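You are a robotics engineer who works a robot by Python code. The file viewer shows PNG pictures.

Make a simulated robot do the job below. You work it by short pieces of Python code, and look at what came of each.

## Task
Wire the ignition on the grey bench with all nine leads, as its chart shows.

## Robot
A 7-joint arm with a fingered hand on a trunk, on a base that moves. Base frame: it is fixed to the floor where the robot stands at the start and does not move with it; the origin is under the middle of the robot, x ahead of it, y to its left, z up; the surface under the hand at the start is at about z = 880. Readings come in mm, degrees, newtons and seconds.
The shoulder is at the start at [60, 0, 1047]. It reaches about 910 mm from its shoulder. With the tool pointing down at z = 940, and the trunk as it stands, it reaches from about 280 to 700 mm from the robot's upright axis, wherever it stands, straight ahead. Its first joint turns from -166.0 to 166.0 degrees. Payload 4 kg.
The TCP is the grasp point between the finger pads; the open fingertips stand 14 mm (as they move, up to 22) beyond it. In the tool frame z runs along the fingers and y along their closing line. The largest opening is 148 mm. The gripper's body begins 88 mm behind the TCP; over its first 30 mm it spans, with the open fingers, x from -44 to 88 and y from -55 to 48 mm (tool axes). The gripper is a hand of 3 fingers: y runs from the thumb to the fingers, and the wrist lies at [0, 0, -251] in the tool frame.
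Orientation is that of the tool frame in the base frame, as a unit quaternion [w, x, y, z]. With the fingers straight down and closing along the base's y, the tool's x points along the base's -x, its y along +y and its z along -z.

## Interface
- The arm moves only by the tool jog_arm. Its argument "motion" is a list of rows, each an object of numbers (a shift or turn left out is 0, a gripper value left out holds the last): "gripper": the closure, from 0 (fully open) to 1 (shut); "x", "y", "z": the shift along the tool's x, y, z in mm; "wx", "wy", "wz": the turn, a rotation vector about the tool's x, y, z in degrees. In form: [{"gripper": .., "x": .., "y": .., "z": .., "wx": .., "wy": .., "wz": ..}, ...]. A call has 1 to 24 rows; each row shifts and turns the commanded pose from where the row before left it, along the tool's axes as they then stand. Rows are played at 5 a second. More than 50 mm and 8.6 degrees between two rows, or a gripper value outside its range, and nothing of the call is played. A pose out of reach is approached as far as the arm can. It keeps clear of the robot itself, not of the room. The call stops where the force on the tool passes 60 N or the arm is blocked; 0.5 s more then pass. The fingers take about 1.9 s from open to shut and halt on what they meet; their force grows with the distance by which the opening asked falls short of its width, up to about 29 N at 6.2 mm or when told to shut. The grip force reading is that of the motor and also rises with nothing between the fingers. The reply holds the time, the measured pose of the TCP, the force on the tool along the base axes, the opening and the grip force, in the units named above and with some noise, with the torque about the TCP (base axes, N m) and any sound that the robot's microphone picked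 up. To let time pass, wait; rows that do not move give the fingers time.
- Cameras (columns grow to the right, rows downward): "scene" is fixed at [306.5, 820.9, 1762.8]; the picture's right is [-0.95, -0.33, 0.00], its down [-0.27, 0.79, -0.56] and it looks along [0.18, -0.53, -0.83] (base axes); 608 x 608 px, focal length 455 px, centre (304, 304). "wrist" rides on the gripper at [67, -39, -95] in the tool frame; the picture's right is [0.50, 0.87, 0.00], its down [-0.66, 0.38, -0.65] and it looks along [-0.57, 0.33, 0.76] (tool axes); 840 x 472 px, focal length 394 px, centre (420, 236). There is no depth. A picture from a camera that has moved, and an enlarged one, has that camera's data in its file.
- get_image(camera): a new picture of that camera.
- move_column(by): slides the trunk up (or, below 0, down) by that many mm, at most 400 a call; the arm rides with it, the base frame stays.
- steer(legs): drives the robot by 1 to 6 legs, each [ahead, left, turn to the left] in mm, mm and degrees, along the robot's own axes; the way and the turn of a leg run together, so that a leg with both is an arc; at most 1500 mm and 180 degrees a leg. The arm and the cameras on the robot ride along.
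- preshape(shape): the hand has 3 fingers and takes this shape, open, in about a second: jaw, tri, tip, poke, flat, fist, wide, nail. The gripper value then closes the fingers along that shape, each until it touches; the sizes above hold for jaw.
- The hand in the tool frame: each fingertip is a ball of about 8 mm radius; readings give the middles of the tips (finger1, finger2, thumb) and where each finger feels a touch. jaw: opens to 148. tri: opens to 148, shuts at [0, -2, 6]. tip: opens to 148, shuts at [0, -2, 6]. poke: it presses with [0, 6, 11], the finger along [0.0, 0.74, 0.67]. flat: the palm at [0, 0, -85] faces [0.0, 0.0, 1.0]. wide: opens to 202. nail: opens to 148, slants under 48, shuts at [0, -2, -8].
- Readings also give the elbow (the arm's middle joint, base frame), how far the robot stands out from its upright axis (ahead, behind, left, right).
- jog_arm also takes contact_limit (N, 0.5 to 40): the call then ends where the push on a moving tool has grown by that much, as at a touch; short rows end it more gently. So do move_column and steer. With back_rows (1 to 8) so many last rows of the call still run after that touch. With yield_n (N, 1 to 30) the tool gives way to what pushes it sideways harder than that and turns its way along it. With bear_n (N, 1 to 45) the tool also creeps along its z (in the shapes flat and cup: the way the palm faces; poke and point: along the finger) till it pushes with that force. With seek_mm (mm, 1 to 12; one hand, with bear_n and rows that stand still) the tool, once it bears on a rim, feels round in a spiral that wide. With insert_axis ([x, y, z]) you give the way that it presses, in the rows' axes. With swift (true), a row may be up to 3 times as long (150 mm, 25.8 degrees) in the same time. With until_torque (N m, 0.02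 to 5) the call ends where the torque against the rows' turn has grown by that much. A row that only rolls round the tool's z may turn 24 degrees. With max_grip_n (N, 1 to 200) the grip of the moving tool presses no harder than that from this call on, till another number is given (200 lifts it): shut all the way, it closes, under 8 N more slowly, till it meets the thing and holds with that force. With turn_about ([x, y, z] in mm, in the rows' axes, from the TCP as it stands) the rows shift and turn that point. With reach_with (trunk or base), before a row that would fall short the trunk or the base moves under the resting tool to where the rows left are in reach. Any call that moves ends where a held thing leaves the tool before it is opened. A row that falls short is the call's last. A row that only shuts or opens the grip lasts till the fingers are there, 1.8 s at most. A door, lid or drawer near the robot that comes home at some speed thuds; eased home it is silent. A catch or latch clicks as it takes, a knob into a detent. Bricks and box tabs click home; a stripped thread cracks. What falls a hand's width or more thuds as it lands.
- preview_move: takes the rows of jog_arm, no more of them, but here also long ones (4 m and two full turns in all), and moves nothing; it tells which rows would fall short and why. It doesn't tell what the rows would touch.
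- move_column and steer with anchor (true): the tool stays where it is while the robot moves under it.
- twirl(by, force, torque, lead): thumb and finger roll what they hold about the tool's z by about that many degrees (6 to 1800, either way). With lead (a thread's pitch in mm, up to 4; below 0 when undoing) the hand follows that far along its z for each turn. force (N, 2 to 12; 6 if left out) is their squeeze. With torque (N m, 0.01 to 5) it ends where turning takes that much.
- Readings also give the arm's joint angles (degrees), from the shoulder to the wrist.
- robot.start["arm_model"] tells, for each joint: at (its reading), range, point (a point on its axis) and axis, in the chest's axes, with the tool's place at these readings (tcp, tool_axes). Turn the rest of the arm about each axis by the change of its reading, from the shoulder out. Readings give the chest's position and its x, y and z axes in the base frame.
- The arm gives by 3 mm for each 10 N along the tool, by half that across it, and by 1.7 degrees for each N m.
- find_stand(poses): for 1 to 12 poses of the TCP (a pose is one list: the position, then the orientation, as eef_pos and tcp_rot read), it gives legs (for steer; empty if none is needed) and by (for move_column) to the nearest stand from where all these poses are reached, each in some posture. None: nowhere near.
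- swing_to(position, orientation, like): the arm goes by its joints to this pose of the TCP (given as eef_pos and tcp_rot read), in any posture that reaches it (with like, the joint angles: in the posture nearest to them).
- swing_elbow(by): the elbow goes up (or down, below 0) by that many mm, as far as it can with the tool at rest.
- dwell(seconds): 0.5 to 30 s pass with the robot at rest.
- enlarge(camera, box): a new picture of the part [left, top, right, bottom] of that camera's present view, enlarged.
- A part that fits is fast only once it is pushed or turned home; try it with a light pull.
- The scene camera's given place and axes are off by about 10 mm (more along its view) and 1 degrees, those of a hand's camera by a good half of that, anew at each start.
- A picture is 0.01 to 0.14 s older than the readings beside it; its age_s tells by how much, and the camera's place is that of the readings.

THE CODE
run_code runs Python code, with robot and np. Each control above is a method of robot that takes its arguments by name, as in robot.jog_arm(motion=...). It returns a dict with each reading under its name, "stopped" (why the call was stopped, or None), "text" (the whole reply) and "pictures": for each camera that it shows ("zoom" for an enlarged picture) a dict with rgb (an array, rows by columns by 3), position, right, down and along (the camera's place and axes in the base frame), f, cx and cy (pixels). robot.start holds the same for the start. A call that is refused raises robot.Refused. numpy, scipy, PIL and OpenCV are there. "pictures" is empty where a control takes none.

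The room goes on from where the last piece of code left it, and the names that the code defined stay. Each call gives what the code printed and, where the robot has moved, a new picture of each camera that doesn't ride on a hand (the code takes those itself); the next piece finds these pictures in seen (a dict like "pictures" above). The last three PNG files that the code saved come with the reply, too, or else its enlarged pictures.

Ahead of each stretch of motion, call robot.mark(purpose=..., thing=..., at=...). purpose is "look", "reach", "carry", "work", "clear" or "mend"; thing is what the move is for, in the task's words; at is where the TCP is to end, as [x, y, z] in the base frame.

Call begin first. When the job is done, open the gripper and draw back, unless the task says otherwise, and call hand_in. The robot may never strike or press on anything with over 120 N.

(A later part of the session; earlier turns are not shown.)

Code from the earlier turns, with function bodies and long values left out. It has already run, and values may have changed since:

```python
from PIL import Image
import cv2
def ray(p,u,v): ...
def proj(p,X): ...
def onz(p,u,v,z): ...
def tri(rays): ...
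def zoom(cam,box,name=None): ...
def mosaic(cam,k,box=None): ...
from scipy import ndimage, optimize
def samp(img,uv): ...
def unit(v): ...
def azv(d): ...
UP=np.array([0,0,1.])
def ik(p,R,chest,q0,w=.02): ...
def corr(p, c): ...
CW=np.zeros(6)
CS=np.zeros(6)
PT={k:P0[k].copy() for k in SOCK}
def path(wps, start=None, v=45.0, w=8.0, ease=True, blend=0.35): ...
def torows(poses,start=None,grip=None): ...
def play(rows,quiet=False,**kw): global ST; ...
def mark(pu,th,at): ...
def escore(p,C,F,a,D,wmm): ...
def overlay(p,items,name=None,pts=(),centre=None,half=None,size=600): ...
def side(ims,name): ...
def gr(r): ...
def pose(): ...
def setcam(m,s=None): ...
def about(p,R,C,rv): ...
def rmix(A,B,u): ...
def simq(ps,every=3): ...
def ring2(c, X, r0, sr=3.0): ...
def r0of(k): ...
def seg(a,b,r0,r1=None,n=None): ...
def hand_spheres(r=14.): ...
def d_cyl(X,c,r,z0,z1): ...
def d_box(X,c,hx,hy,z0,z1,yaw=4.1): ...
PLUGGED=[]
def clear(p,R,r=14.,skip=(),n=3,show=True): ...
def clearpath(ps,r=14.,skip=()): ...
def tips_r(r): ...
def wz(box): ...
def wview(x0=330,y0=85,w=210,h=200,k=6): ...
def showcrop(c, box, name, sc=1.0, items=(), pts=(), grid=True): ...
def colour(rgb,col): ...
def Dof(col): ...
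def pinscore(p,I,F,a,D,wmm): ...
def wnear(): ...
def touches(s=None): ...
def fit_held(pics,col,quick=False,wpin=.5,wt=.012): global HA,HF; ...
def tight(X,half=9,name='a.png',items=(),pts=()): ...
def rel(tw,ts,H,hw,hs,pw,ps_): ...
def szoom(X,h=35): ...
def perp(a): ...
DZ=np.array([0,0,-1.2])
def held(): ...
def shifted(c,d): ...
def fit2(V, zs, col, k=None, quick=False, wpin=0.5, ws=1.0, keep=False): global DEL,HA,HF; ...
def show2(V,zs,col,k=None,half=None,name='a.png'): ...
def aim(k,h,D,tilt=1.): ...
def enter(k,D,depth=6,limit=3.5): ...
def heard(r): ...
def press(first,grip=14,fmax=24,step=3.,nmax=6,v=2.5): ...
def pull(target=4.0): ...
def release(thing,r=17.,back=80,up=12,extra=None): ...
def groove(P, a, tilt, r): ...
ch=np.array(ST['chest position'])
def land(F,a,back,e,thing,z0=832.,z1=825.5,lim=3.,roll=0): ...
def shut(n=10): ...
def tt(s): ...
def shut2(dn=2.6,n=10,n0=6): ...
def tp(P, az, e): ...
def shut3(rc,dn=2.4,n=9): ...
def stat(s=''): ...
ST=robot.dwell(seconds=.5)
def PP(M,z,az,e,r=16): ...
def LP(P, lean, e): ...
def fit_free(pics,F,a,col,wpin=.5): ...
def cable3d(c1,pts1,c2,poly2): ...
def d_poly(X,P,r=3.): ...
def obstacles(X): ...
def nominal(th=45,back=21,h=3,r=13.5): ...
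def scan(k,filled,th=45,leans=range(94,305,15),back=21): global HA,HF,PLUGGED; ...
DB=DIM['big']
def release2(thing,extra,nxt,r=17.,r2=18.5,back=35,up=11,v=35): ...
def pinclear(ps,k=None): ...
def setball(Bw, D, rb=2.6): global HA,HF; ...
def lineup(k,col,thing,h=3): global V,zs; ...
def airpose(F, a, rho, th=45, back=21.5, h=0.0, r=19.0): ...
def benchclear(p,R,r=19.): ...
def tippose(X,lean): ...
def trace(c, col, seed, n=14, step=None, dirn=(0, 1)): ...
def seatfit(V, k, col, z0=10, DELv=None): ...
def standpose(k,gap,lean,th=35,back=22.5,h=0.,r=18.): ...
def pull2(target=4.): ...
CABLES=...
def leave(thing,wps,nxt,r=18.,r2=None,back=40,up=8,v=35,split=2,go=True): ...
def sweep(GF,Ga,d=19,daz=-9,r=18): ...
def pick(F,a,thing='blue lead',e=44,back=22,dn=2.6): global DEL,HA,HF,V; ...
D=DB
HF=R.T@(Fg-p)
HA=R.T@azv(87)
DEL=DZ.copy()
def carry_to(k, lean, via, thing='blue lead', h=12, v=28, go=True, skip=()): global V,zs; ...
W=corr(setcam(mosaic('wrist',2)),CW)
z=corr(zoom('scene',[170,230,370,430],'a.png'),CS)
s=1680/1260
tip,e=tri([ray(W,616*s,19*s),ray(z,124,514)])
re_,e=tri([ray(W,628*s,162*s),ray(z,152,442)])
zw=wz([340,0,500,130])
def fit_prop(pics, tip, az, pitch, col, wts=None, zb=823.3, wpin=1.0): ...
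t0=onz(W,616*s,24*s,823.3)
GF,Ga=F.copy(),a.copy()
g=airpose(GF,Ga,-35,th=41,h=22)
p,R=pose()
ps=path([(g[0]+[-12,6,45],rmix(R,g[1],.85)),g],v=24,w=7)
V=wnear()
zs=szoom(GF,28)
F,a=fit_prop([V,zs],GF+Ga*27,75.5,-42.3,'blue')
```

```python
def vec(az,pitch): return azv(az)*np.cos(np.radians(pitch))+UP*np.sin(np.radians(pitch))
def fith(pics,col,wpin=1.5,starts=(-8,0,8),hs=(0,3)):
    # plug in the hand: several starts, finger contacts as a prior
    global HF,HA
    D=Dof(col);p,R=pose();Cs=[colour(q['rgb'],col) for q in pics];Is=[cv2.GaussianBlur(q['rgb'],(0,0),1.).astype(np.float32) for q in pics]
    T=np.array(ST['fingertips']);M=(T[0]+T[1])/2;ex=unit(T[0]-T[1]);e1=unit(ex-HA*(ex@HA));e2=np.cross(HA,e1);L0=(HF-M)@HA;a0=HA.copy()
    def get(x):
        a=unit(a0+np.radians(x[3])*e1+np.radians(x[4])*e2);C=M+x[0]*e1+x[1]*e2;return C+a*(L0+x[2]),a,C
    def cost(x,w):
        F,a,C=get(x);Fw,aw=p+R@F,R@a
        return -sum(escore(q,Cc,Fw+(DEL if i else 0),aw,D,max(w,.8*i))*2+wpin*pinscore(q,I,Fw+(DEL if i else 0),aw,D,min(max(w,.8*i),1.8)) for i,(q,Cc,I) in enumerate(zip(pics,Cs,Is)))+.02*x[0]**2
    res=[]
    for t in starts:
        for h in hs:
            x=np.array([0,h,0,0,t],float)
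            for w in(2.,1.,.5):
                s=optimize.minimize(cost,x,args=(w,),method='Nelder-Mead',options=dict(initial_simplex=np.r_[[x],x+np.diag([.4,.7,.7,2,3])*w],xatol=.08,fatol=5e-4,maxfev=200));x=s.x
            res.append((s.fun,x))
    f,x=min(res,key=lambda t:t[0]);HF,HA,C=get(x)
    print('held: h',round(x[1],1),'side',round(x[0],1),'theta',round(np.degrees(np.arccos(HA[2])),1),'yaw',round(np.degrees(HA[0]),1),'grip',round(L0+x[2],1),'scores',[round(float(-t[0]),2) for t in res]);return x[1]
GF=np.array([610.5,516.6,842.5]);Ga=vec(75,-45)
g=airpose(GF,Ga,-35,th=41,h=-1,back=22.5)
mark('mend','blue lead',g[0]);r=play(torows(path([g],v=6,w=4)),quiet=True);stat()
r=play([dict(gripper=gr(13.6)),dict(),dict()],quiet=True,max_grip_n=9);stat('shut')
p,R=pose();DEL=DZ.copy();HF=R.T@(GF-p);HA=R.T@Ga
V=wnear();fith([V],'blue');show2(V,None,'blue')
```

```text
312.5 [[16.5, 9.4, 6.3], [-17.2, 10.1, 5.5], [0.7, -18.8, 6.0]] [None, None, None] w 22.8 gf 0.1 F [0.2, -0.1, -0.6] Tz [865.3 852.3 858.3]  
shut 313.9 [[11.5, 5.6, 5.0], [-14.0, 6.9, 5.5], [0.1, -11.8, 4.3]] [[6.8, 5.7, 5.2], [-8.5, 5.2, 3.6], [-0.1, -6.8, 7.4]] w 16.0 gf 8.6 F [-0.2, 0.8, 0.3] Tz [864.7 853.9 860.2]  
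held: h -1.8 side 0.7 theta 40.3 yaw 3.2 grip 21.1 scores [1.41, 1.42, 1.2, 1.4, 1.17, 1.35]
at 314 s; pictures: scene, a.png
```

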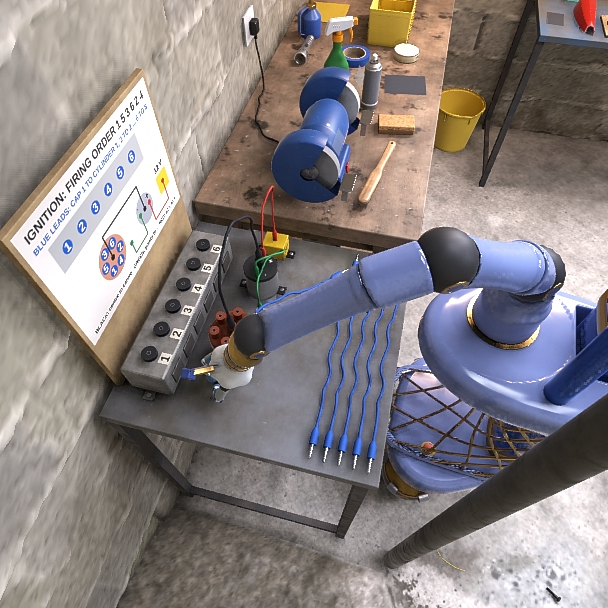

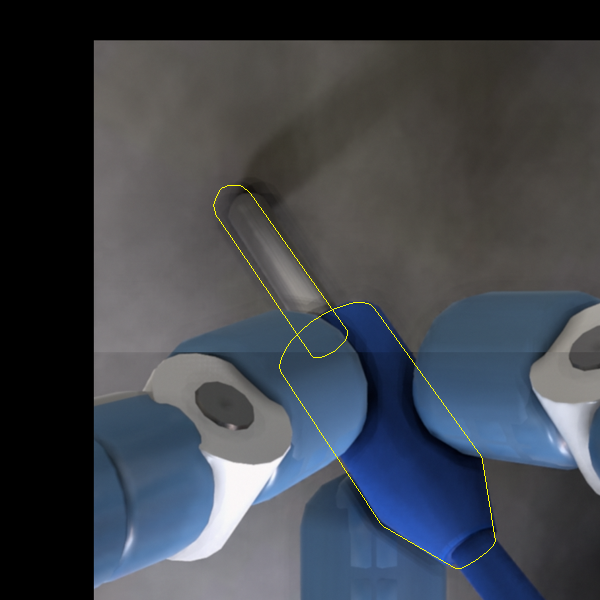

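```python
k='cap3'
carry_to(k,168,lambda p,R,hov:[(p+[2,6,70],rmix(R,hov[1],.35)),(hov[0]+[-14,52,16],rmix(R,hov[1],.93))],v=24)
```

```text
clearance [21, 19, 22, 26, 28, 33, 41, 38, 32, 27, 16, -4, -12, -12]
[(-11.7, 'cable black', 'f2-prox'), (19.2, 'plug capc', 'thumb-tip'), (44.3, 'tcap3', 'thumb-tip')]
pin clearance [56, 57, 57, 57, 55, 54, 50, 46, 42, 39, 32, 20, 12, 10]
[603.6 508.9 873.7] [-49.  48. -21.  77.   5.  35. 110.] 0.0 elbow [ 238.9  369.4 1245. ] wrist [ 500.1  500.2 1102.2] cam [614.3 559.6 984.8]
[609.5 504.5 953.8] [-52.  44. -22.  72. -11.  45.  88.] 0.0 elbow [ 217.5  366.9 1265.8] wrist [ 483.8  527.3 1169.9] cam [ 578.6  588.8 1037.4]
[ 623.4  468.6 1001. ] [-52.  37. -22.  79. -24.  41.  64.] 0.0 elbow [ 200.8  346.2 1293.8] wrist [ 468.6  502.5 1195.6] cam [ 548.7  553.  1049.4]
[634.5 427.2 988.8] [-49.  35. -23.  86. -27.  34.  60.] 0.0 elbow [ 203.2  331.7 1302. ] wrist [ 475.7  461.  1180.2] cam [ 554.3  509.1 1032.4]
preview: every row is in reach
fingertips at the last pose, as now bent (base frame): [[644.0, 438.0, 988.0], [641.0, 412.0, 990.0], [628.0, 427.0, 977.0]]
hover 317.2 [[11.5, 5.6, 5.0], [-13.7, 5.8, 4.5], [0.0, -11.1, 3.9]] [[6.5, 5.7, 4.9], [-9.6, 5.3, 3.3], [0.5, -6.2, 7.1]] w 15.4 gf 9.1 F [-0.7, 0.6, -0.7] Tz [985.8 987.7 976.6]  
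cap3 ring 0.95 [-0.6  0.4  0. ]
fit: change [-0.6, -0.0, 0.2, 6.2, 1.9, -0.6] scores [0.8799999952316284, 0.36000001430511475] [2.5] theta 39.2 grip 21.3 off [-0.2, -0.9, -0.7] DEL [-0.1  0.3 -0.4] | tip [ 1.   4.9 10.8] tilt [2.6, 5.8]
at 317 s; pictures: scene, a.png
```

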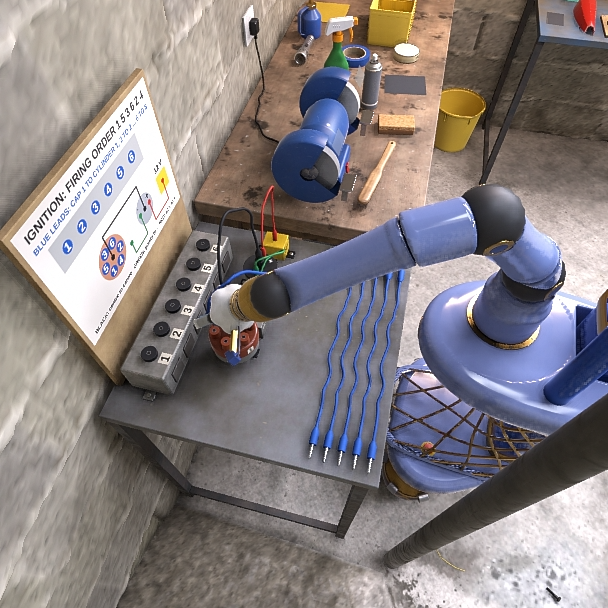

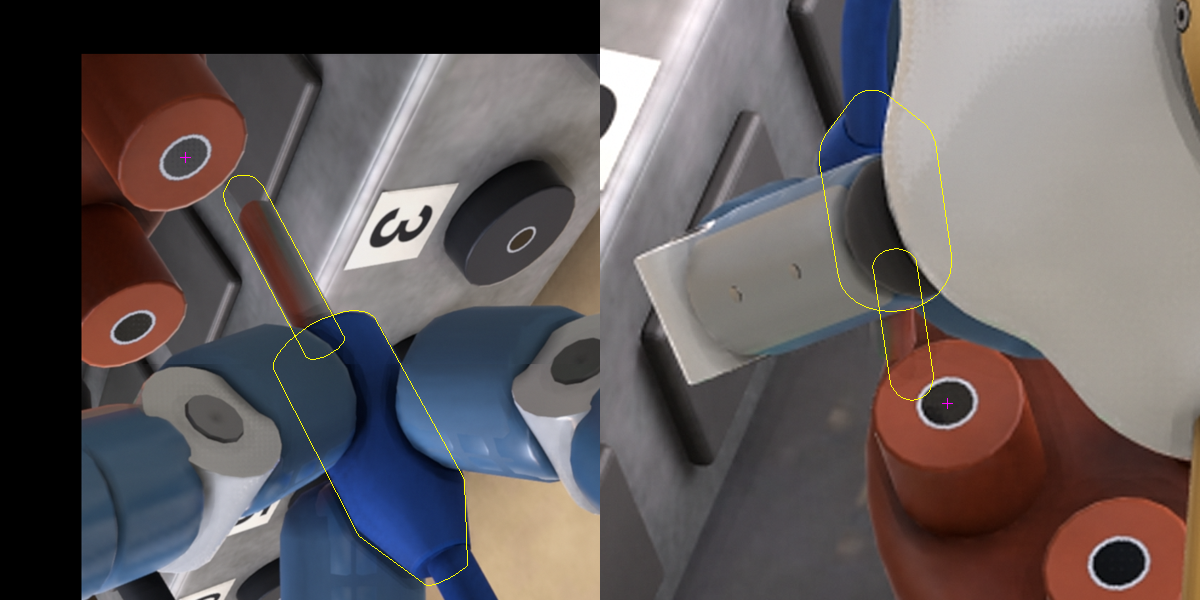

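```python
tw,ts=tight(PT[k]+[2,2,12],half=16,name='a.png')
```

```text
at 317 s; pictures: a.png
```

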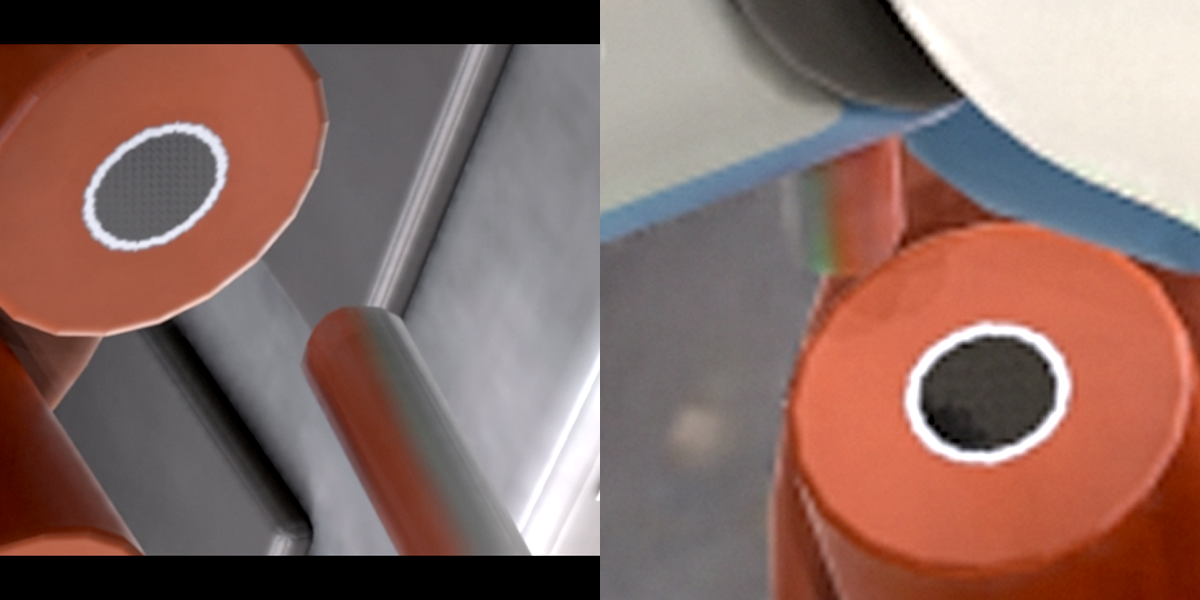

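```python
d=rel(tw,ts,PT[k],(156,187),(388,393),(361,362),(243,219))
setball(PT[k]+d,D)
show2(V,zs,'blue',k);F,a=held();print(F+a*30-PT[k])
p,R=pose();T=np.array(ST['fingertips']);M=(T[0]+T[1])/2;print('off',(HF+HA*((M-HF)@HA)-M).round(1))
```

```text
ball centre from hole [ 6.5 -1.1 13. ] [0.01, 0.01]
set: theta 30.9 grip 21.9 tilt [ 9.2 -1. ]
[ 7.  -1.2 10.5]
off [-0.2 -1.  -0.6]
at 317 s; pictures: a.png
```

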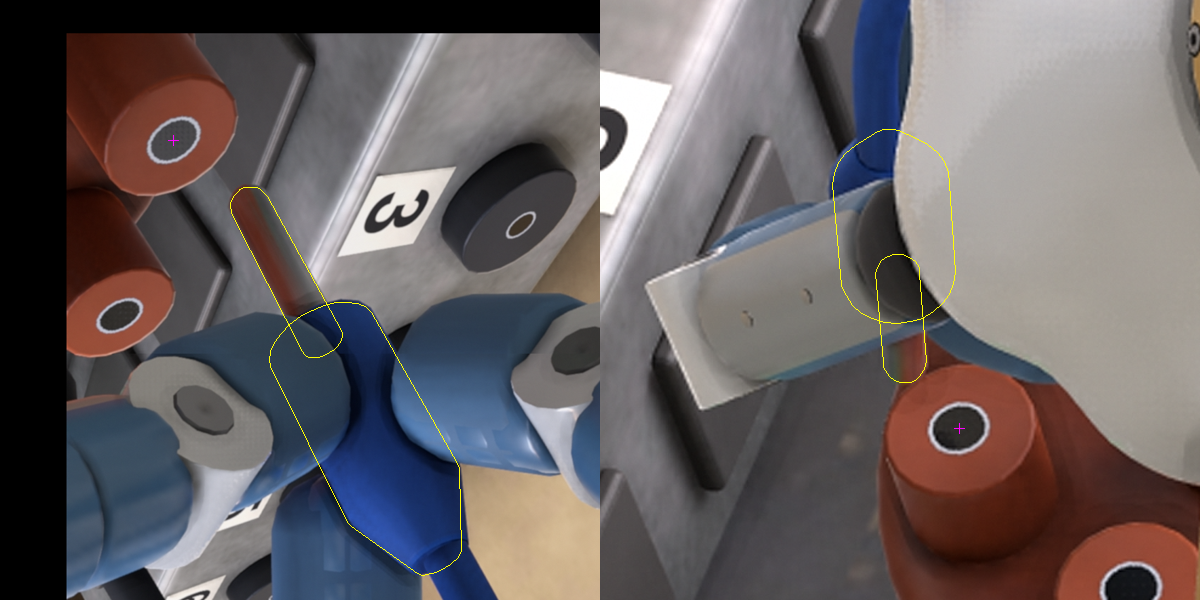

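```python
def fit3(V,zs,col,k=None,span=12,keep=False,wpin=1.5,ws=1.):
    # as fit2, but with a grid of tilts first, and a stronger weight on the pin's end
    global HF,HA,DEL
    D=Dof(col);p,R=pose();pics=[V]+([zs] if zs is not None else [])
    Cs=[colour(q['rgb'],col) for q in pics];Is=[cv2.GaussianBlur(q['rgb'],(0,0),1.).astype(np.float32) for q in pics]
    d0=DEL.copy() if keep else DZ.copy();rd=unit(p-V['position'])
    if k:
        X,s=ring2(V,PT[k]-d0,r0of(k),4.);print(k,'ring',round(s,2),X+d0-PT[k])
        if s>.55: rd=unit(X-V['position']);e=PT[k]-X-d0;d0=d0+e-rd*(e@rd)
    T=np.array(ST['fingertips']);M=(T[0]+T[1])/2;ex=unit(T[0]-T[1]);e1=unit(ex-HA*(ex@HA));e2=np.cross(HA,e1);C0=HF+HA*((M-HF)@HA);L0=(HF-C0)@HA;a0=HA.copy()
    def get(x):
        a=unit(a0+np.radians(x[3])*e1+np.radians(x[4])*e2);C=C0+x[0]*e1+x[1]*e2;return C+a*(L0+x[2]),a,C
    def endscore(q,I,G,aw,w):
        B=G+aw*(D['Lp']-2.8);u=proj(q,B);s=q['f']/((B-q['position'])@q['along']);d=proj(q,B+aw)-u;an=np.arctan2(d[1],d[0])+np.radians(np.linspace(-70,70,11));nr=np.stack([np.cos(an),np.sin(an)],1);kk=max(w*s,1.5)
        pt=u+nr*2.9*s;return np.tanh(np.sqrt(sum((samp(I[...,j],pt-nr*kk)-samp(I[...,j],pt+nr*kk))**2 for j in range(3)))/35).mean()
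    def parts(x,w):
        F,a,C=get(x);Fw,aw=p+R@F,R@a;out=[]
        for i,(q,Cc,I) in enumerate(zip(pics,Cs,Is)):
            G=Fw+(d0+rd*x[5] if i else 0);ww=max(w,.7) if i else w
            out.append((ws if i else 1)*(escore(q,Cc,G,aw,D,ww)*2+wpin*pinscore(q,I,G,aw,D,min(ww,1.8))+.5*endscore(q,I,G,aw,min(ww,1.2))))
        return out,.02*((C-M)@ex)**2+.03*x[5]**2+.01*x[2]**2
    def cost(x,w): o,pr=parts(x,w);return pr-sum(o)
    g=np.arange(-span,span+.1,3.);cand=sorted((cost(np.array([0,0,0,u,v,0.]),1.5),u,v) for u in g for v in g);st=[]
    for c,u,v in cand:
        if all(np.hypot(u-a_,v-b_)>4.5 for a_,b_ in st): st.append((u,v))
        if len(st)==(5 if span>4 else 2): break
    res=[]
    for u,v in st:
        x=np.array([0,0,0,u,v,0.])
        for w in(1.,.5):
            s=optimize.minimize(cost,x,args=(w,),method='Nelder-Mead',options=dict(initial_simplex=np.r_[[x],x+np.diag([.5,.7,.7,1.5,1.5,.6])*w],xatol=.05,fatol=3e-4,maxfev=300));x=s.x
        res.append((s.fun,x))
    f,x=min(res,key=lambda t:t[0]);HF,HA,C=get(x);DEL=d0+rd*x[5];F,a=held();tip=F+a*D['Lp']
    print('fit: change',x.round(1).tolist(),'scores',np.round(parts(x,.5)[0],2).tolist(),[round(float(-t[0]),2) for t in res],'theta',round(np.degrees(np.arccos(HA[2])),1),'grip',round(L0+x[2],1),'off',(C-M).round(1).tolist(),'DEL',DEL,'| tip',tip if not k else tip-PT[k],'tilt',np.degrees(a[:2]).round(1).tolist())
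sv=(HF.copy(),HA.copy(),DEL.copy());fit3(V,zs,'blue',k)
if np.linalg.norm(HF+HA*30-sv[0]-sv[1]*30)>1.5: HF,HA,DEL=sv;print('kept manual')
def lineup(k,col,thing,h=3):
    global V,zs
    D=Dof(col);g=aim(k,h,D);mark('carry',thing,g[0]);r=play(torows(path([g],v=5,w=3.5)),quiet=True);stat()
    V=wnear();zs=szoom(held()[0]-[0,0,10],25);fit3(V,zs,col,k,span=3,keep=True);show2(V,zs,col,k)
lineup(k,'blue','blue lead')
```

```text
cap3 ring 0.95 [-0.6  0.4  0. ]
fit: change [0.5, -0.5, -0.8, 0.7, -1.2, -0.2] scores [2.380000114440918, 0.8799999952316284] [2.96, 3.26, 2.74, 2.32, 2.47] theta 32.2 grip 21.0 off [0.3, -1.4, -0.9] DEL [ 0.2  0.  -0.7] | tip [ 5.7 -0.1 10.7] tilt [8.1, -0.1]
kept manual
 318.4 [[11.5, 5.6, 5.0], [-15.2, 6.4, 4.5], [0.0, -11.1, 3.9]] [[5.2, 6.2, 4.7], [-8.6, 5.5, 3.7], [-0.3, -7.0, 7.6]] w 15.4 gf 8.6 F [0.0, 0.7, -0.1] Tz [980.8 983.3 973.8]  
cap3 ring 0.89 [ 0.6 -0.5  0. ]
fit: change [-0.5, 0.5, 0.3, 1.7, -1.3, 0.7] scores [1.9800000190734863, 1.2699999809265137] [3.24] theta 32.4 grip 22.3 off [0.1, -0.8, -0.5] DEL [-0.   0.1 -1.3] | tip [0.4 0.4 3.8] tilt [-0.8, 1.8]
at 319 s; pictures: scene, a.png
```

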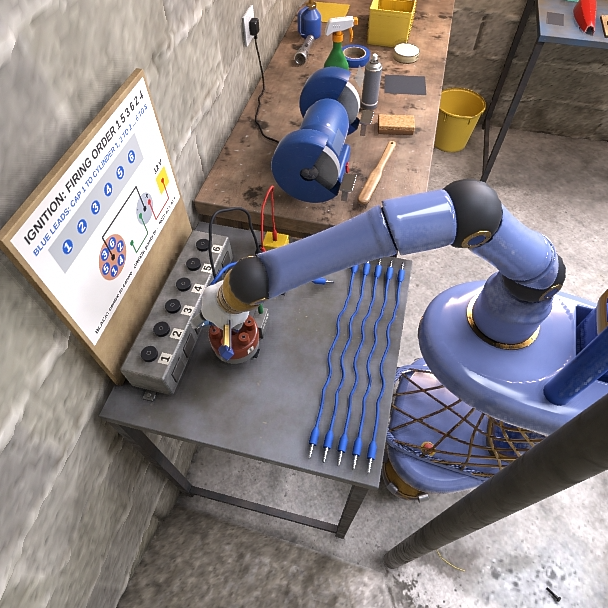

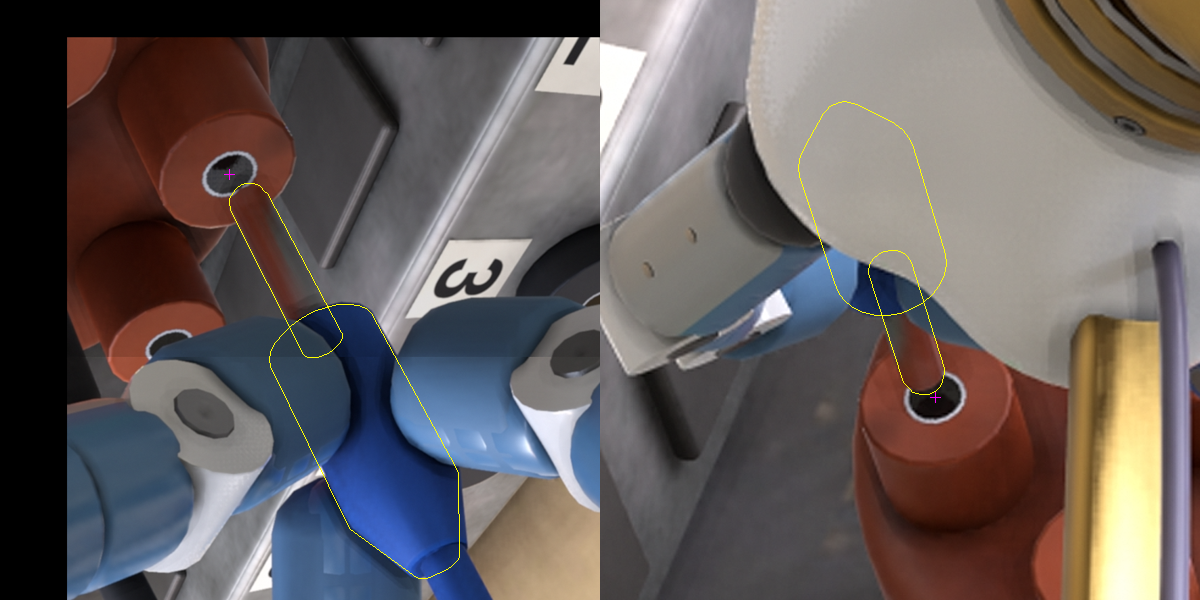

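```python
def plug_in(k,thing='blue lead',grip=14):
    global V,zs
    mark('work',thing,aim(k,-30,DB,0.)[0])
    g=aim(k,1.5,DB,tilt=0.);ps=[(g[0]-[0,0,z_],g[1]) for z_ in[0,1.5,3.2,5.2,7.7,10.5,13.5]]
    r_=play(torows(ps),quiet=True,contact_limit=4.5);F,a=held();t=F+a*30-PT[k];print('tip from hole',t,r_['force'],r_['stopped'] or '')
    ok=False
    if t[2]<-6.5:
        ok=press(30+t[2]+6,v=3.5,grip=grip,nmax=4,fmax=22);stat()
        if ok: pull2();PLUGGED.append(k)
    V=wnear();zs=szoom(PT[k]+[0,0,10],25);side([Image.fromarray(V['rgb']).resize((540,607)),Image.fromarray(zs['rgb'])],'a.png');return ok
plug_in(k)
z=corr(zoom('scene',[200,190,380,370],'b.png'),CS)
```

```text
tip from hole [ -0.6  -0.6 -10.6] [-0.1, -0.6, 4.0] 
  down 19.3 F [-2.9, -0.3, 14.4] gf 13.7  
  down 22.7 F [-3.7, -1.9, 15.7] gf 14.2 heard: snap 
 324.2 [[11.0, 6.5, 3.7], [-13.9, 5.4, 5.2], [0.4, -7.2, 2.8]] [[7.0, 6.5, 5.4], [-8.8, 5.9, 3.9], [1.2, -2.8, 5.3]] w 15.4 gf 14.2 F [-3.7, -1.9, 15.7] Tz [945.2 945.  939.6]  heard: snap
  pull: up 3.0 F [-2.0, 2.1, -6.8] [-1.66, 1.65, -7.05]
at 326 s; pictures: scene, a.png, b.png
```

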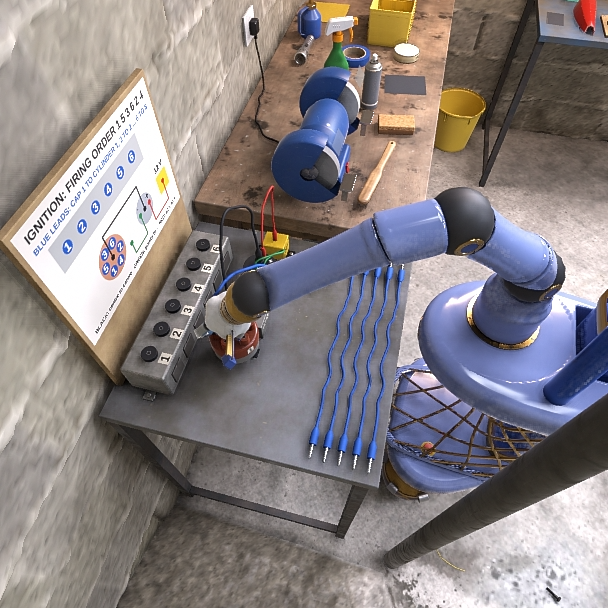

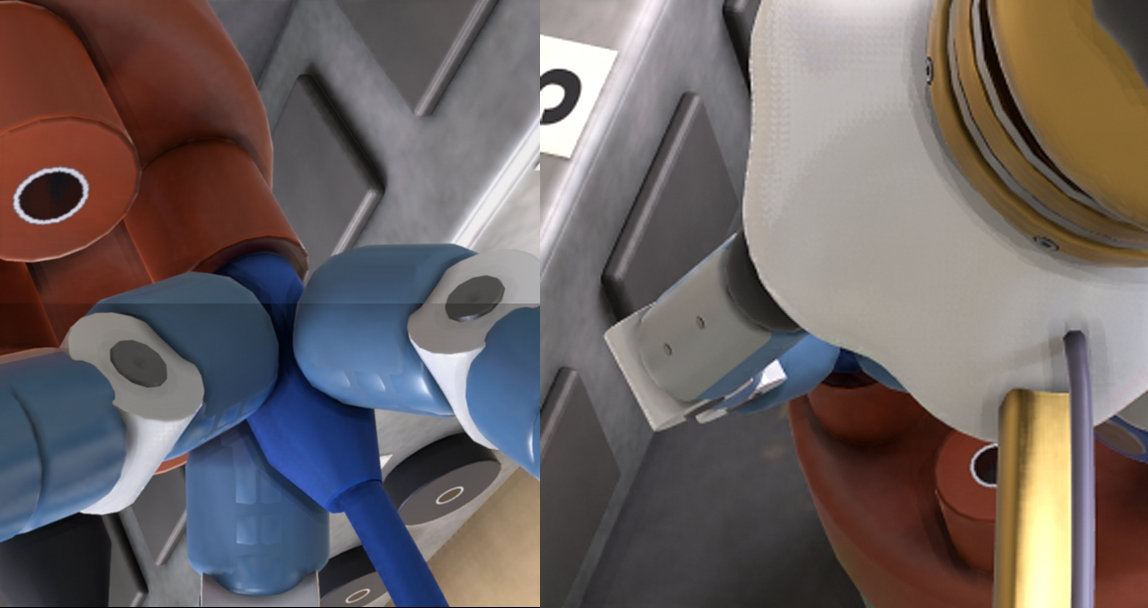

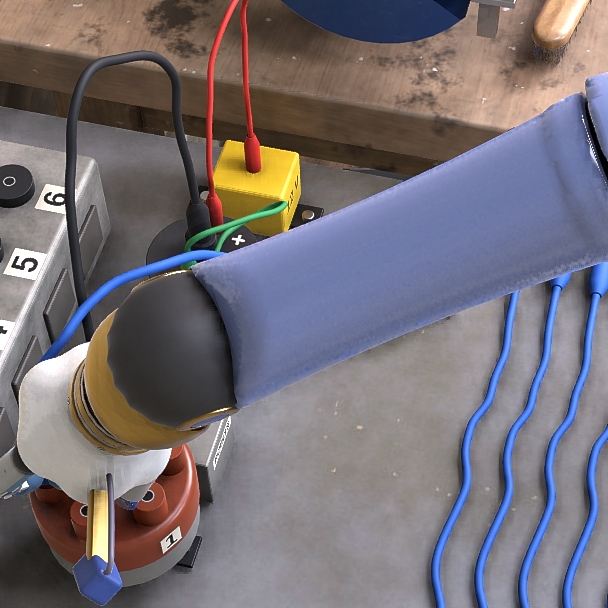

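```python
CABLES.pop('black',None)
p,R=pose();g=tp([440,190,935],228,74)
wps=[(p+[-12,4,10]-R[:,2]*90,rmix(R,g[1],.08)),(np.array([460,330,1010.]),rmix(R,g[1],.6)),g]
leave('blue lead',wps,'blue lead',r=18.5,r2=19)
W=corr(setcam(mosaic('wrist',2)),CW);Image.fromarray(W['rgb']).resize((1260,708)).save('b.png')
z=corr(zoom('scene',[195,190,365,360],'a.png'),CS)
```

```text
clearance [34, 61, 70, 78, 94, 104, 108, 109, 104, 86, 69, 63, 63]
[(34.3, 'plug capc', 'thumb-tip'), (40.8, 'plug cap3', 'f2-tip'), (57.6, 'tcap5', 'thumb-tip')]
[636.1 427.4 949.5] [-41.  40. -15.  79. -18.  41.  50.] 0.0 elbow [ 237.6  325.8 1281.9] wrist [ 510.3  458.6 1164.5] cam [ 564.3  508.7 1006.6]
[ 561.3  425.8 1031.9] [-42.  26. -11.  84. -15.  54.  38.] 0.0 elbow [ 188.1  286.6 1333. ] wrist [ 460.3  449.2 1260.5] cam [ 486.4  499.1 1095.7]
[452.5 277.8 982. ] [-24.  17.  -6. 103.  -5.  64. -14.] 0.0 elbow [ 171.   221.6 1358.2] wrist [ 457.5  309.  1231. ] cam [ 384.3  322.7 1073.5]
[440. 190. 935.] [-15.  23.  -7. 105.  -8.  65. -36.] 0.0 elbow [ 208.4  210.  1342.6] wrist [ 486.3  241.4 1176.3] cam [ 382.6  226.4 1037.1]
left 328.6 [[15.8, 9.6, 6.9], [-15.9, 8.8, 5.1], [0.3, -18.6, 6.4]] [None, None, None] w 21.0 gf 0.1 F [0.2, 0.3, -0.1] Tz [1024.7 1028.5 1013.3]  
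at 331.5 [[17.7, 9.2, 5.9], [-15.7, 9.8, 5.7], [0.3, -18.6, 6.4]] [None, None, None] w 21.0 gf 0.0 F [-0.7, 0.1, 0.0] Tz [928.3 928.3 935.6]
at 331 s; pictures: scene, b.png, a.png
```

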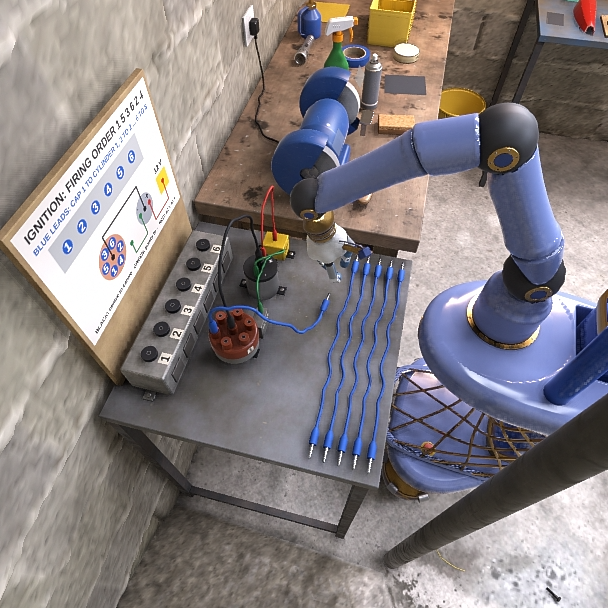

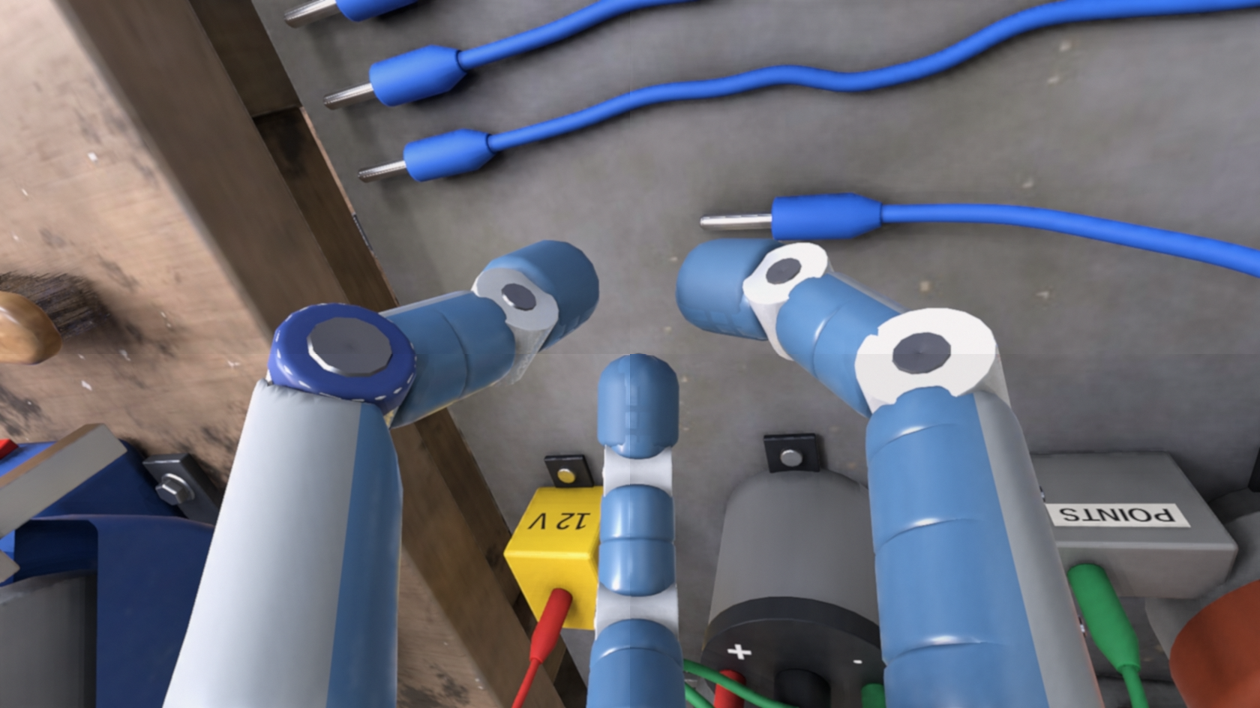

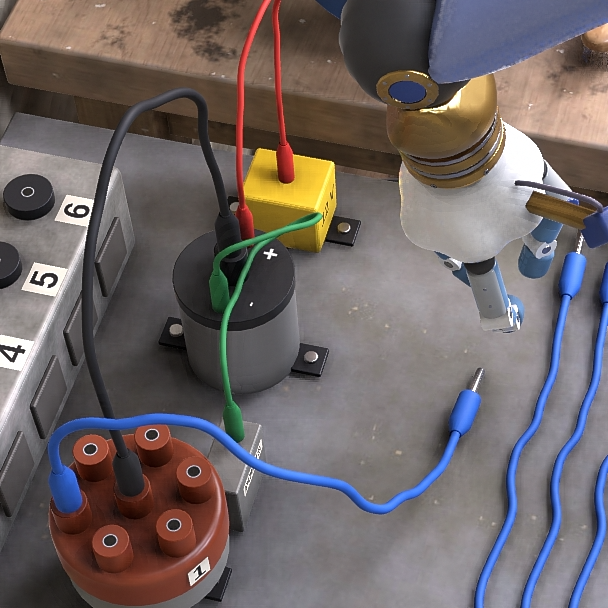

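```python
s=1680/1260
def clickplug(c1,t1,r1,c2,t2,r2):
    tip,e=tri([ray(c1,*t1),ray(c2,*t2)]);re_,e2=tri([ray(c1,*r1),ray(c2,*r2)]);a=unit(tip-re_)
    print('tip',tip,'rear',re_,np.round([e[0],e2[0]],1),'len',round(np.linalg.norm(tip-re_),1));return (tip+re_)/2+a*3,a
F,a=clickplug(W,(700*s,223*s),(880*s,213*s),z,(481,368),(454,433))
u=proj(W,F)/2;zw=wz([u[0]-80,u[1]-45,u[0]+90,u[1]+50]);zs=szoom(F,20)
F,a=fit_free([zw,zs],F,a,'blue',wpin=1.);side([overlay(q,[(F,a,DB)],centre=F-a*3,half=45) for q in(zw,zs)],'a.png')
CBL=cable3d(W,[(950*s,213*s),(1050*s,222*s),(1150*s,238*s),(1250*s,257*s)],z,[(454,433),(440,468),(410,493),(380,509),(350,490),(300,478),(260,463)])
print('neighbour',[onz(z,u,v,823.5).round() for u,v in[(555,370),(535,425),(513,460),(512,520),(490,570)]])
GF,Ga=F.copy(),a.copy();azb=np.degrees(np.arctan2(a[1],a[0]))%360
CABLES['blue']=np.r_[CBL,[[540,400,930],[600,415,1000],[641,426,990]]]
g=PP(GF-Ga*22,829.5,azb,45,18.5);clear(*g,18.5,n=4);print(ik(*g,ch,np.array(ST['joint angles'])))
```

```text
tip [451.8 185.1 820.9] rear [451.8 249.6 830.7] [0.1 0.5] len 65.3
blue face [450.7 217.3 828.9] az -89.1 pitch -9.1 score 1.96 tip [451.2 187.6 824.1]
[452.1 270.8 834.9] 0.0
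[448.  291.1 860.9] 0.0
[451.3 311.2 869.8] 0.1
[439.6 309.5 910.1] 0.0
neighbour [array([401., 173., 823.]), array([403., 222., 824.]), array([409., 253., 824.]), array([397., 299., 824.]), array([401., 339., 824.])]
[(-23.4, 'cable blue', 'palm'), (68.0, 'ptsbox', 'f2-mid'), (78.7, 'plug pts', 'f2-prox'), (82.7, 'cable green', 'f2-palm')]
(array([-35.8,  43.4,  -6. , 103.3, -38. ,  64.8, -34. ]), np.float64(0.0033519855465777835))
at 331 s; pictures: a.png
```

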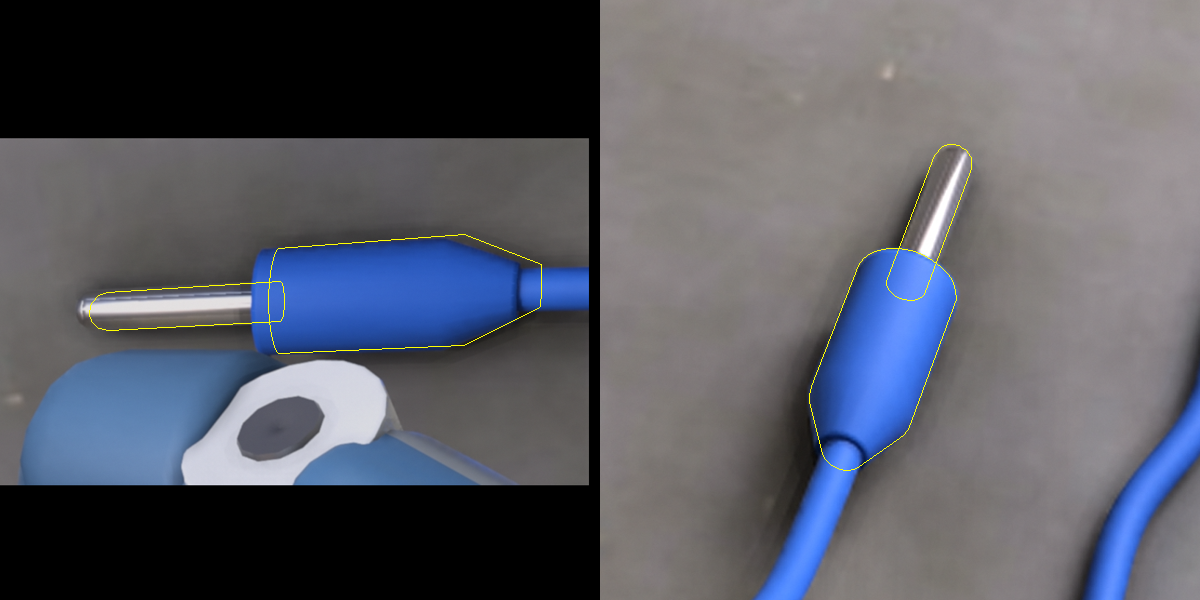

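```python
Ga=vec(270.5,-8.8);GF=np.array([451.4,215.5,827.3]);CABLES.pop('blue')
g=airpose(GF,Ga,0,th=42,h=20,back=22);ps=path([g],v=24,w=7);clearpath(ps,19)
mark('reach','blue lead',g[0]);r=play(torows(ps),quiet=True);stat()
V=wnear();zs=szoom(GF,28)
F,a=fit_prop([V,zs],GF+Ga*27,270.5,-8.8,'blue',wts=[(1,1),(.5,.7)])
side([overlay(q,[(F,a,DB)],centre=F-a*3,half=45) for q in(V,zs)],'a.png')
```

```text
clearance [61, 61, 65, 69, 68, 72, 74, 70, 70]
[(60.9, 'cable green', 'f2-mid'), (79.8, 'coil', 'f2-mid'), (100.4, 'plug coilc', 'f2-mid')]
 333.8 [[15.5, 8.7, 6.4], [-15.7, 9.8, 5.7], [0.3, -18.6, 6.4]] [None, None, None] w 21.0 gf 0.0 F [0.2, 0.5, -0.3] Tz [850.6 850.5 867.7]  
blue face [449.8 216.9 829.6] az 273.0 pitch -13.5 scores [1.86, 1.85, 1.86]
at 334 s; pictures: scene, a.png
```

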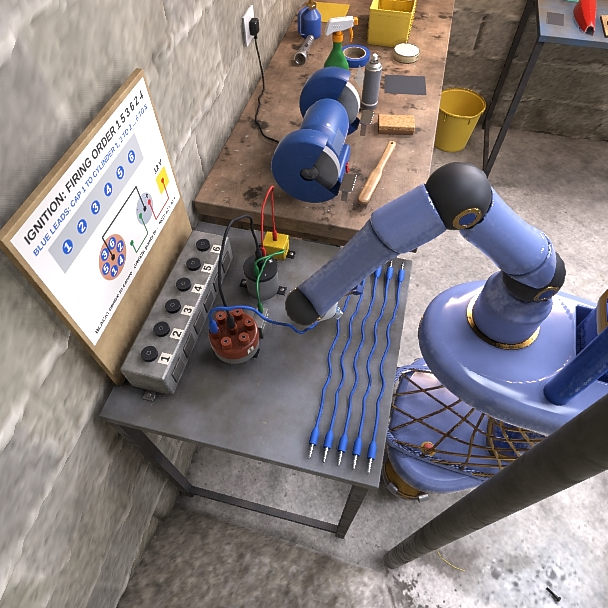

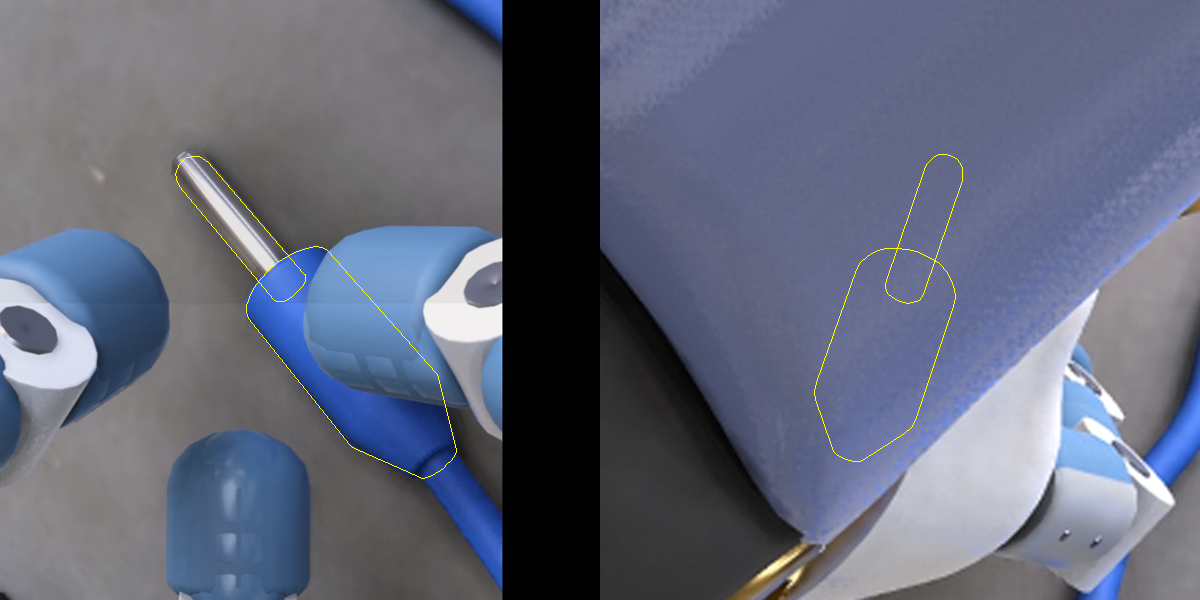

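```python
def grab(F,a,rho=0,th=42,h=-.5,back=22,zmin=830.,thing='blue lead'):
    global HF,HA,DEL,V
    g=airpose(F,a,rho,th=th,h=h,back=back,r=18.5);T=g[0]+np.array(ST['fingertips'])@g[1].T;lift=max(zmin-T[:2,2].min(),0);g=(g[0]+[0,0,lift],g[1])
    mark('reach',thing,g[0]);r_=play(torows(path([g],v=4.5,w=4)),quiet=True,contact_limit=3);stat('in')
    if r_['stopped'] or r_['force'][2]>1.6:
        p,R=pose();play(torows([(p+[0,0,.8],R)]),quiet=True);stat('eased')
    play([dict(gripper=gr(13.6)),dict(),dict()],quiet=True,max_grip_n=9);stat('shut')
    p,R=pose();DEL=DZ.copy();HF=R.T@(F-p);HA=R.T@a
    V=wnear();h_=fith([V],'blue');show2(V,None,'blue');return h_
grab(np.array([450.7,216.,828.]),vec(271.5,-10))
```

```text
in 335.3 [[15.5, 8.7, 6.4], [-15.7, 9.8, 5.7], [0.3, -18.6, 6.4]] [None, None, None] w 21.0 gf 0.1 F [0.5, -0.2, -0.5] Tz [832.1 831.8 849. ]  
shut 336.2 [[14.2, 6.6, 4.4], [-12.3, 5.8, 5.2], [0.3, -12.8, 4.4]] [[8.1, 5.0, 4.6], [-6.9, 6.2, 3.8], [0.6, -9.3, 8.2]] w 15.9 gf 8.8 F [-0.6, -0.4, 0.7] Tz [835.  834.8 847. ]  
held: h -3.4 side 0.6 theta 35.6 yaw 3.5 grip 23.4 scores [1.77, 1.76, 1.9, 1.82, 1.9, 1.17]
at 336 s; pictures: scene, a.png
```

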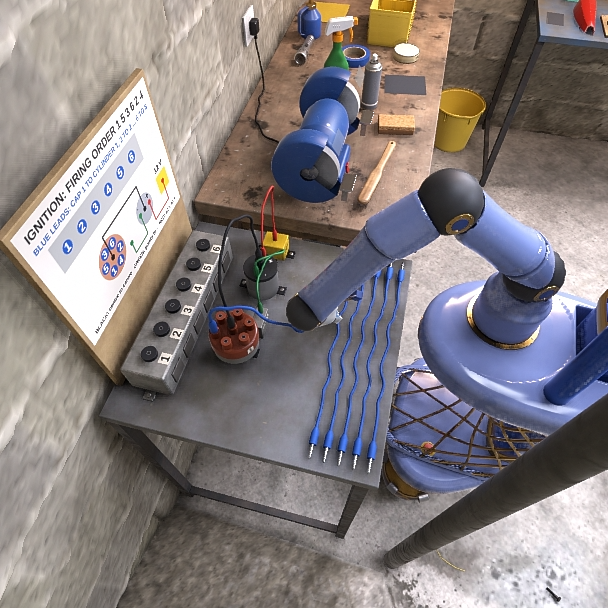

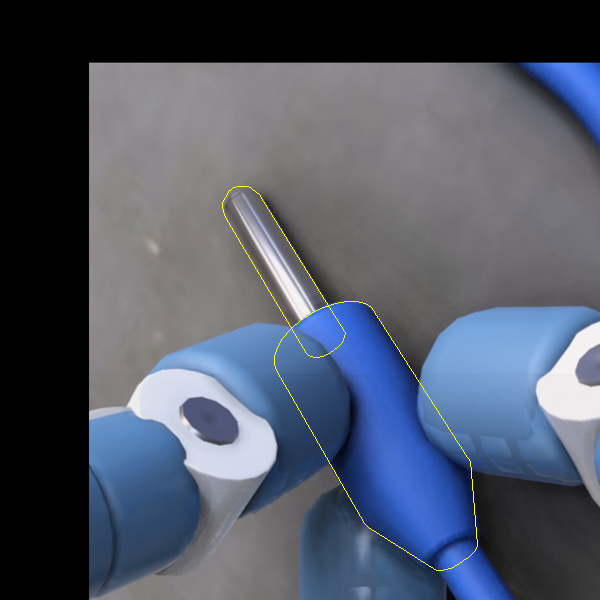

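```python
for zz in(1060,1090,1120): print('black apex',onz(z,170,95,zz),onz(z,112,140,zz),onz(z,88,300,zz-60))
CABLES['black']=np.array([(617.5,219,965),(622,218,1040),(635,245,1105),(650,300,1100),(640,365,1040),(609,404,960)],float)
k='cy3'
via3=lambda p,R,hov:[(p+[4,22,70],rmix(R,hov[1],.12)),(np.array([520,390,1080.]),rmix(R,hov[1],.6)),(np.array([620,470,1160.]),rmix(R,hov[1],.9)),(np.array([730,440,1100.]),hov[1]),(hov[0]+[0,6,35],hov[1])]
carry_to(k,222,via3,go=False,v=30)
```

```text
black apex [ 644.6  216.9 1060. ] [ 662.8  260.8 1060. ] [ 656.2  333.1 1000. ]
black apex [ 629.8  243.5 1090. ] [ 647.3  285.4 1090. ] [ 642.2  352.9 1030. ]
black apex [ 615.1  270.  1120. ] [ 631.7  310.  1120. ] [ 628.1  372.7 1060. ]
clearance [69, 72, 72, 69, 74, 79, 90, 88, 88, 91, 92, 97, 103, 111, 121, 122, 109, 89, 74, 63, 54, 45, 29, 2, -15, -18]
[(-18.1, 'cable black', 'cam'), (47.2, 'tcy3', 'thumb-tip'), (57.1, 'tcy4', 'thumb-tip')]
pin clearance [125, 124, 122, 118, 114, 107, 103, 100, 104, 109, 102, 92, 87, 90, 100, 104, 103, 98, 101, 108, 110, 89, 64, 39, 19, 10]
[450.9 238.5 856.4] [-30.  37.  -2. 106. -36.  61. -37.] 0.0 elbow [ 249.3  287.2 1293.7] wrist [ 448.3  389.  1057.3] cam [382.8 263.9 955.2]
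[479.6 308.  977.4] [-26.  23.   2.  96. -20.  67. -42.] 0.0 elbow [ 198.2  244.8 1341.4] wrist [ 464.3  384.1 1216.1] cam [ 399.9  313.4 1070.4]
[ 529.   393.8 1082.4] [-23.  21.   4.  79.  -5.  69. -36.] 0.0 elbow [ 191.2  235.7 1346.9] wrist [ 480.2  384.1 1328.4] cam [ 434.8  383.8 1160.3]
[ 624.6  461.8 1148.8] [-21.  32.   5.  54.   5.  67. -29.] 0.0 elbow [ 244.   250.1 1311.8] wrist [ 534.1  385.4 1370.1] cam [ 518.2  446.2 1207.7]
[ 734.8  429.8 1082.8] [-13.  49.   8.  39.  10.  60. -35.] 0.0 elbow [ 318.6  238.1 1240.1] wrist [ 626.4  332.3 1287.1] cam [ 624.2  414.3 1133.4]
[758.8 384.8 981.3] [ -6.  53.  11.  51.  13.  47. -44.] 0.0 elbow [ 336.1  210.5 1221.4] wrist [ 650.2  287.  1185.4] cam [ 648.1  369.3 1031.9]
preview: every row is in reach
fingertips at the last pose, as now bent (base frame): [[753.0, 401.0, 982.0], [771.0, 383.0, 983.0], [752.0, 379.0, 971.0]]
at 336 s; pictures: scene
```

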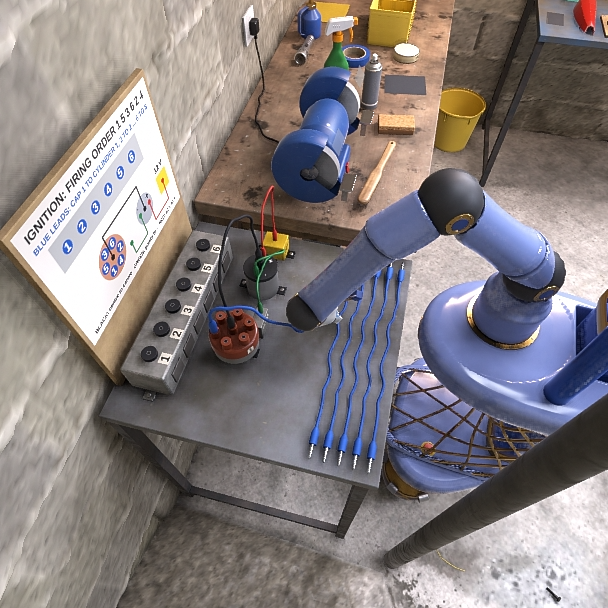

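```python
print(pose(), stat)
```

```text
(array([450.1, 234.2, 842.5]), array([[-1. , -0. ,  0. ],
       [-0. ,  0.8, -0.6],
       [ 0. , -0.6, -0.8]])) <function stat at 0x7f2a47866e80>
at 336 s; pictures: none, as the robot has not moved
```

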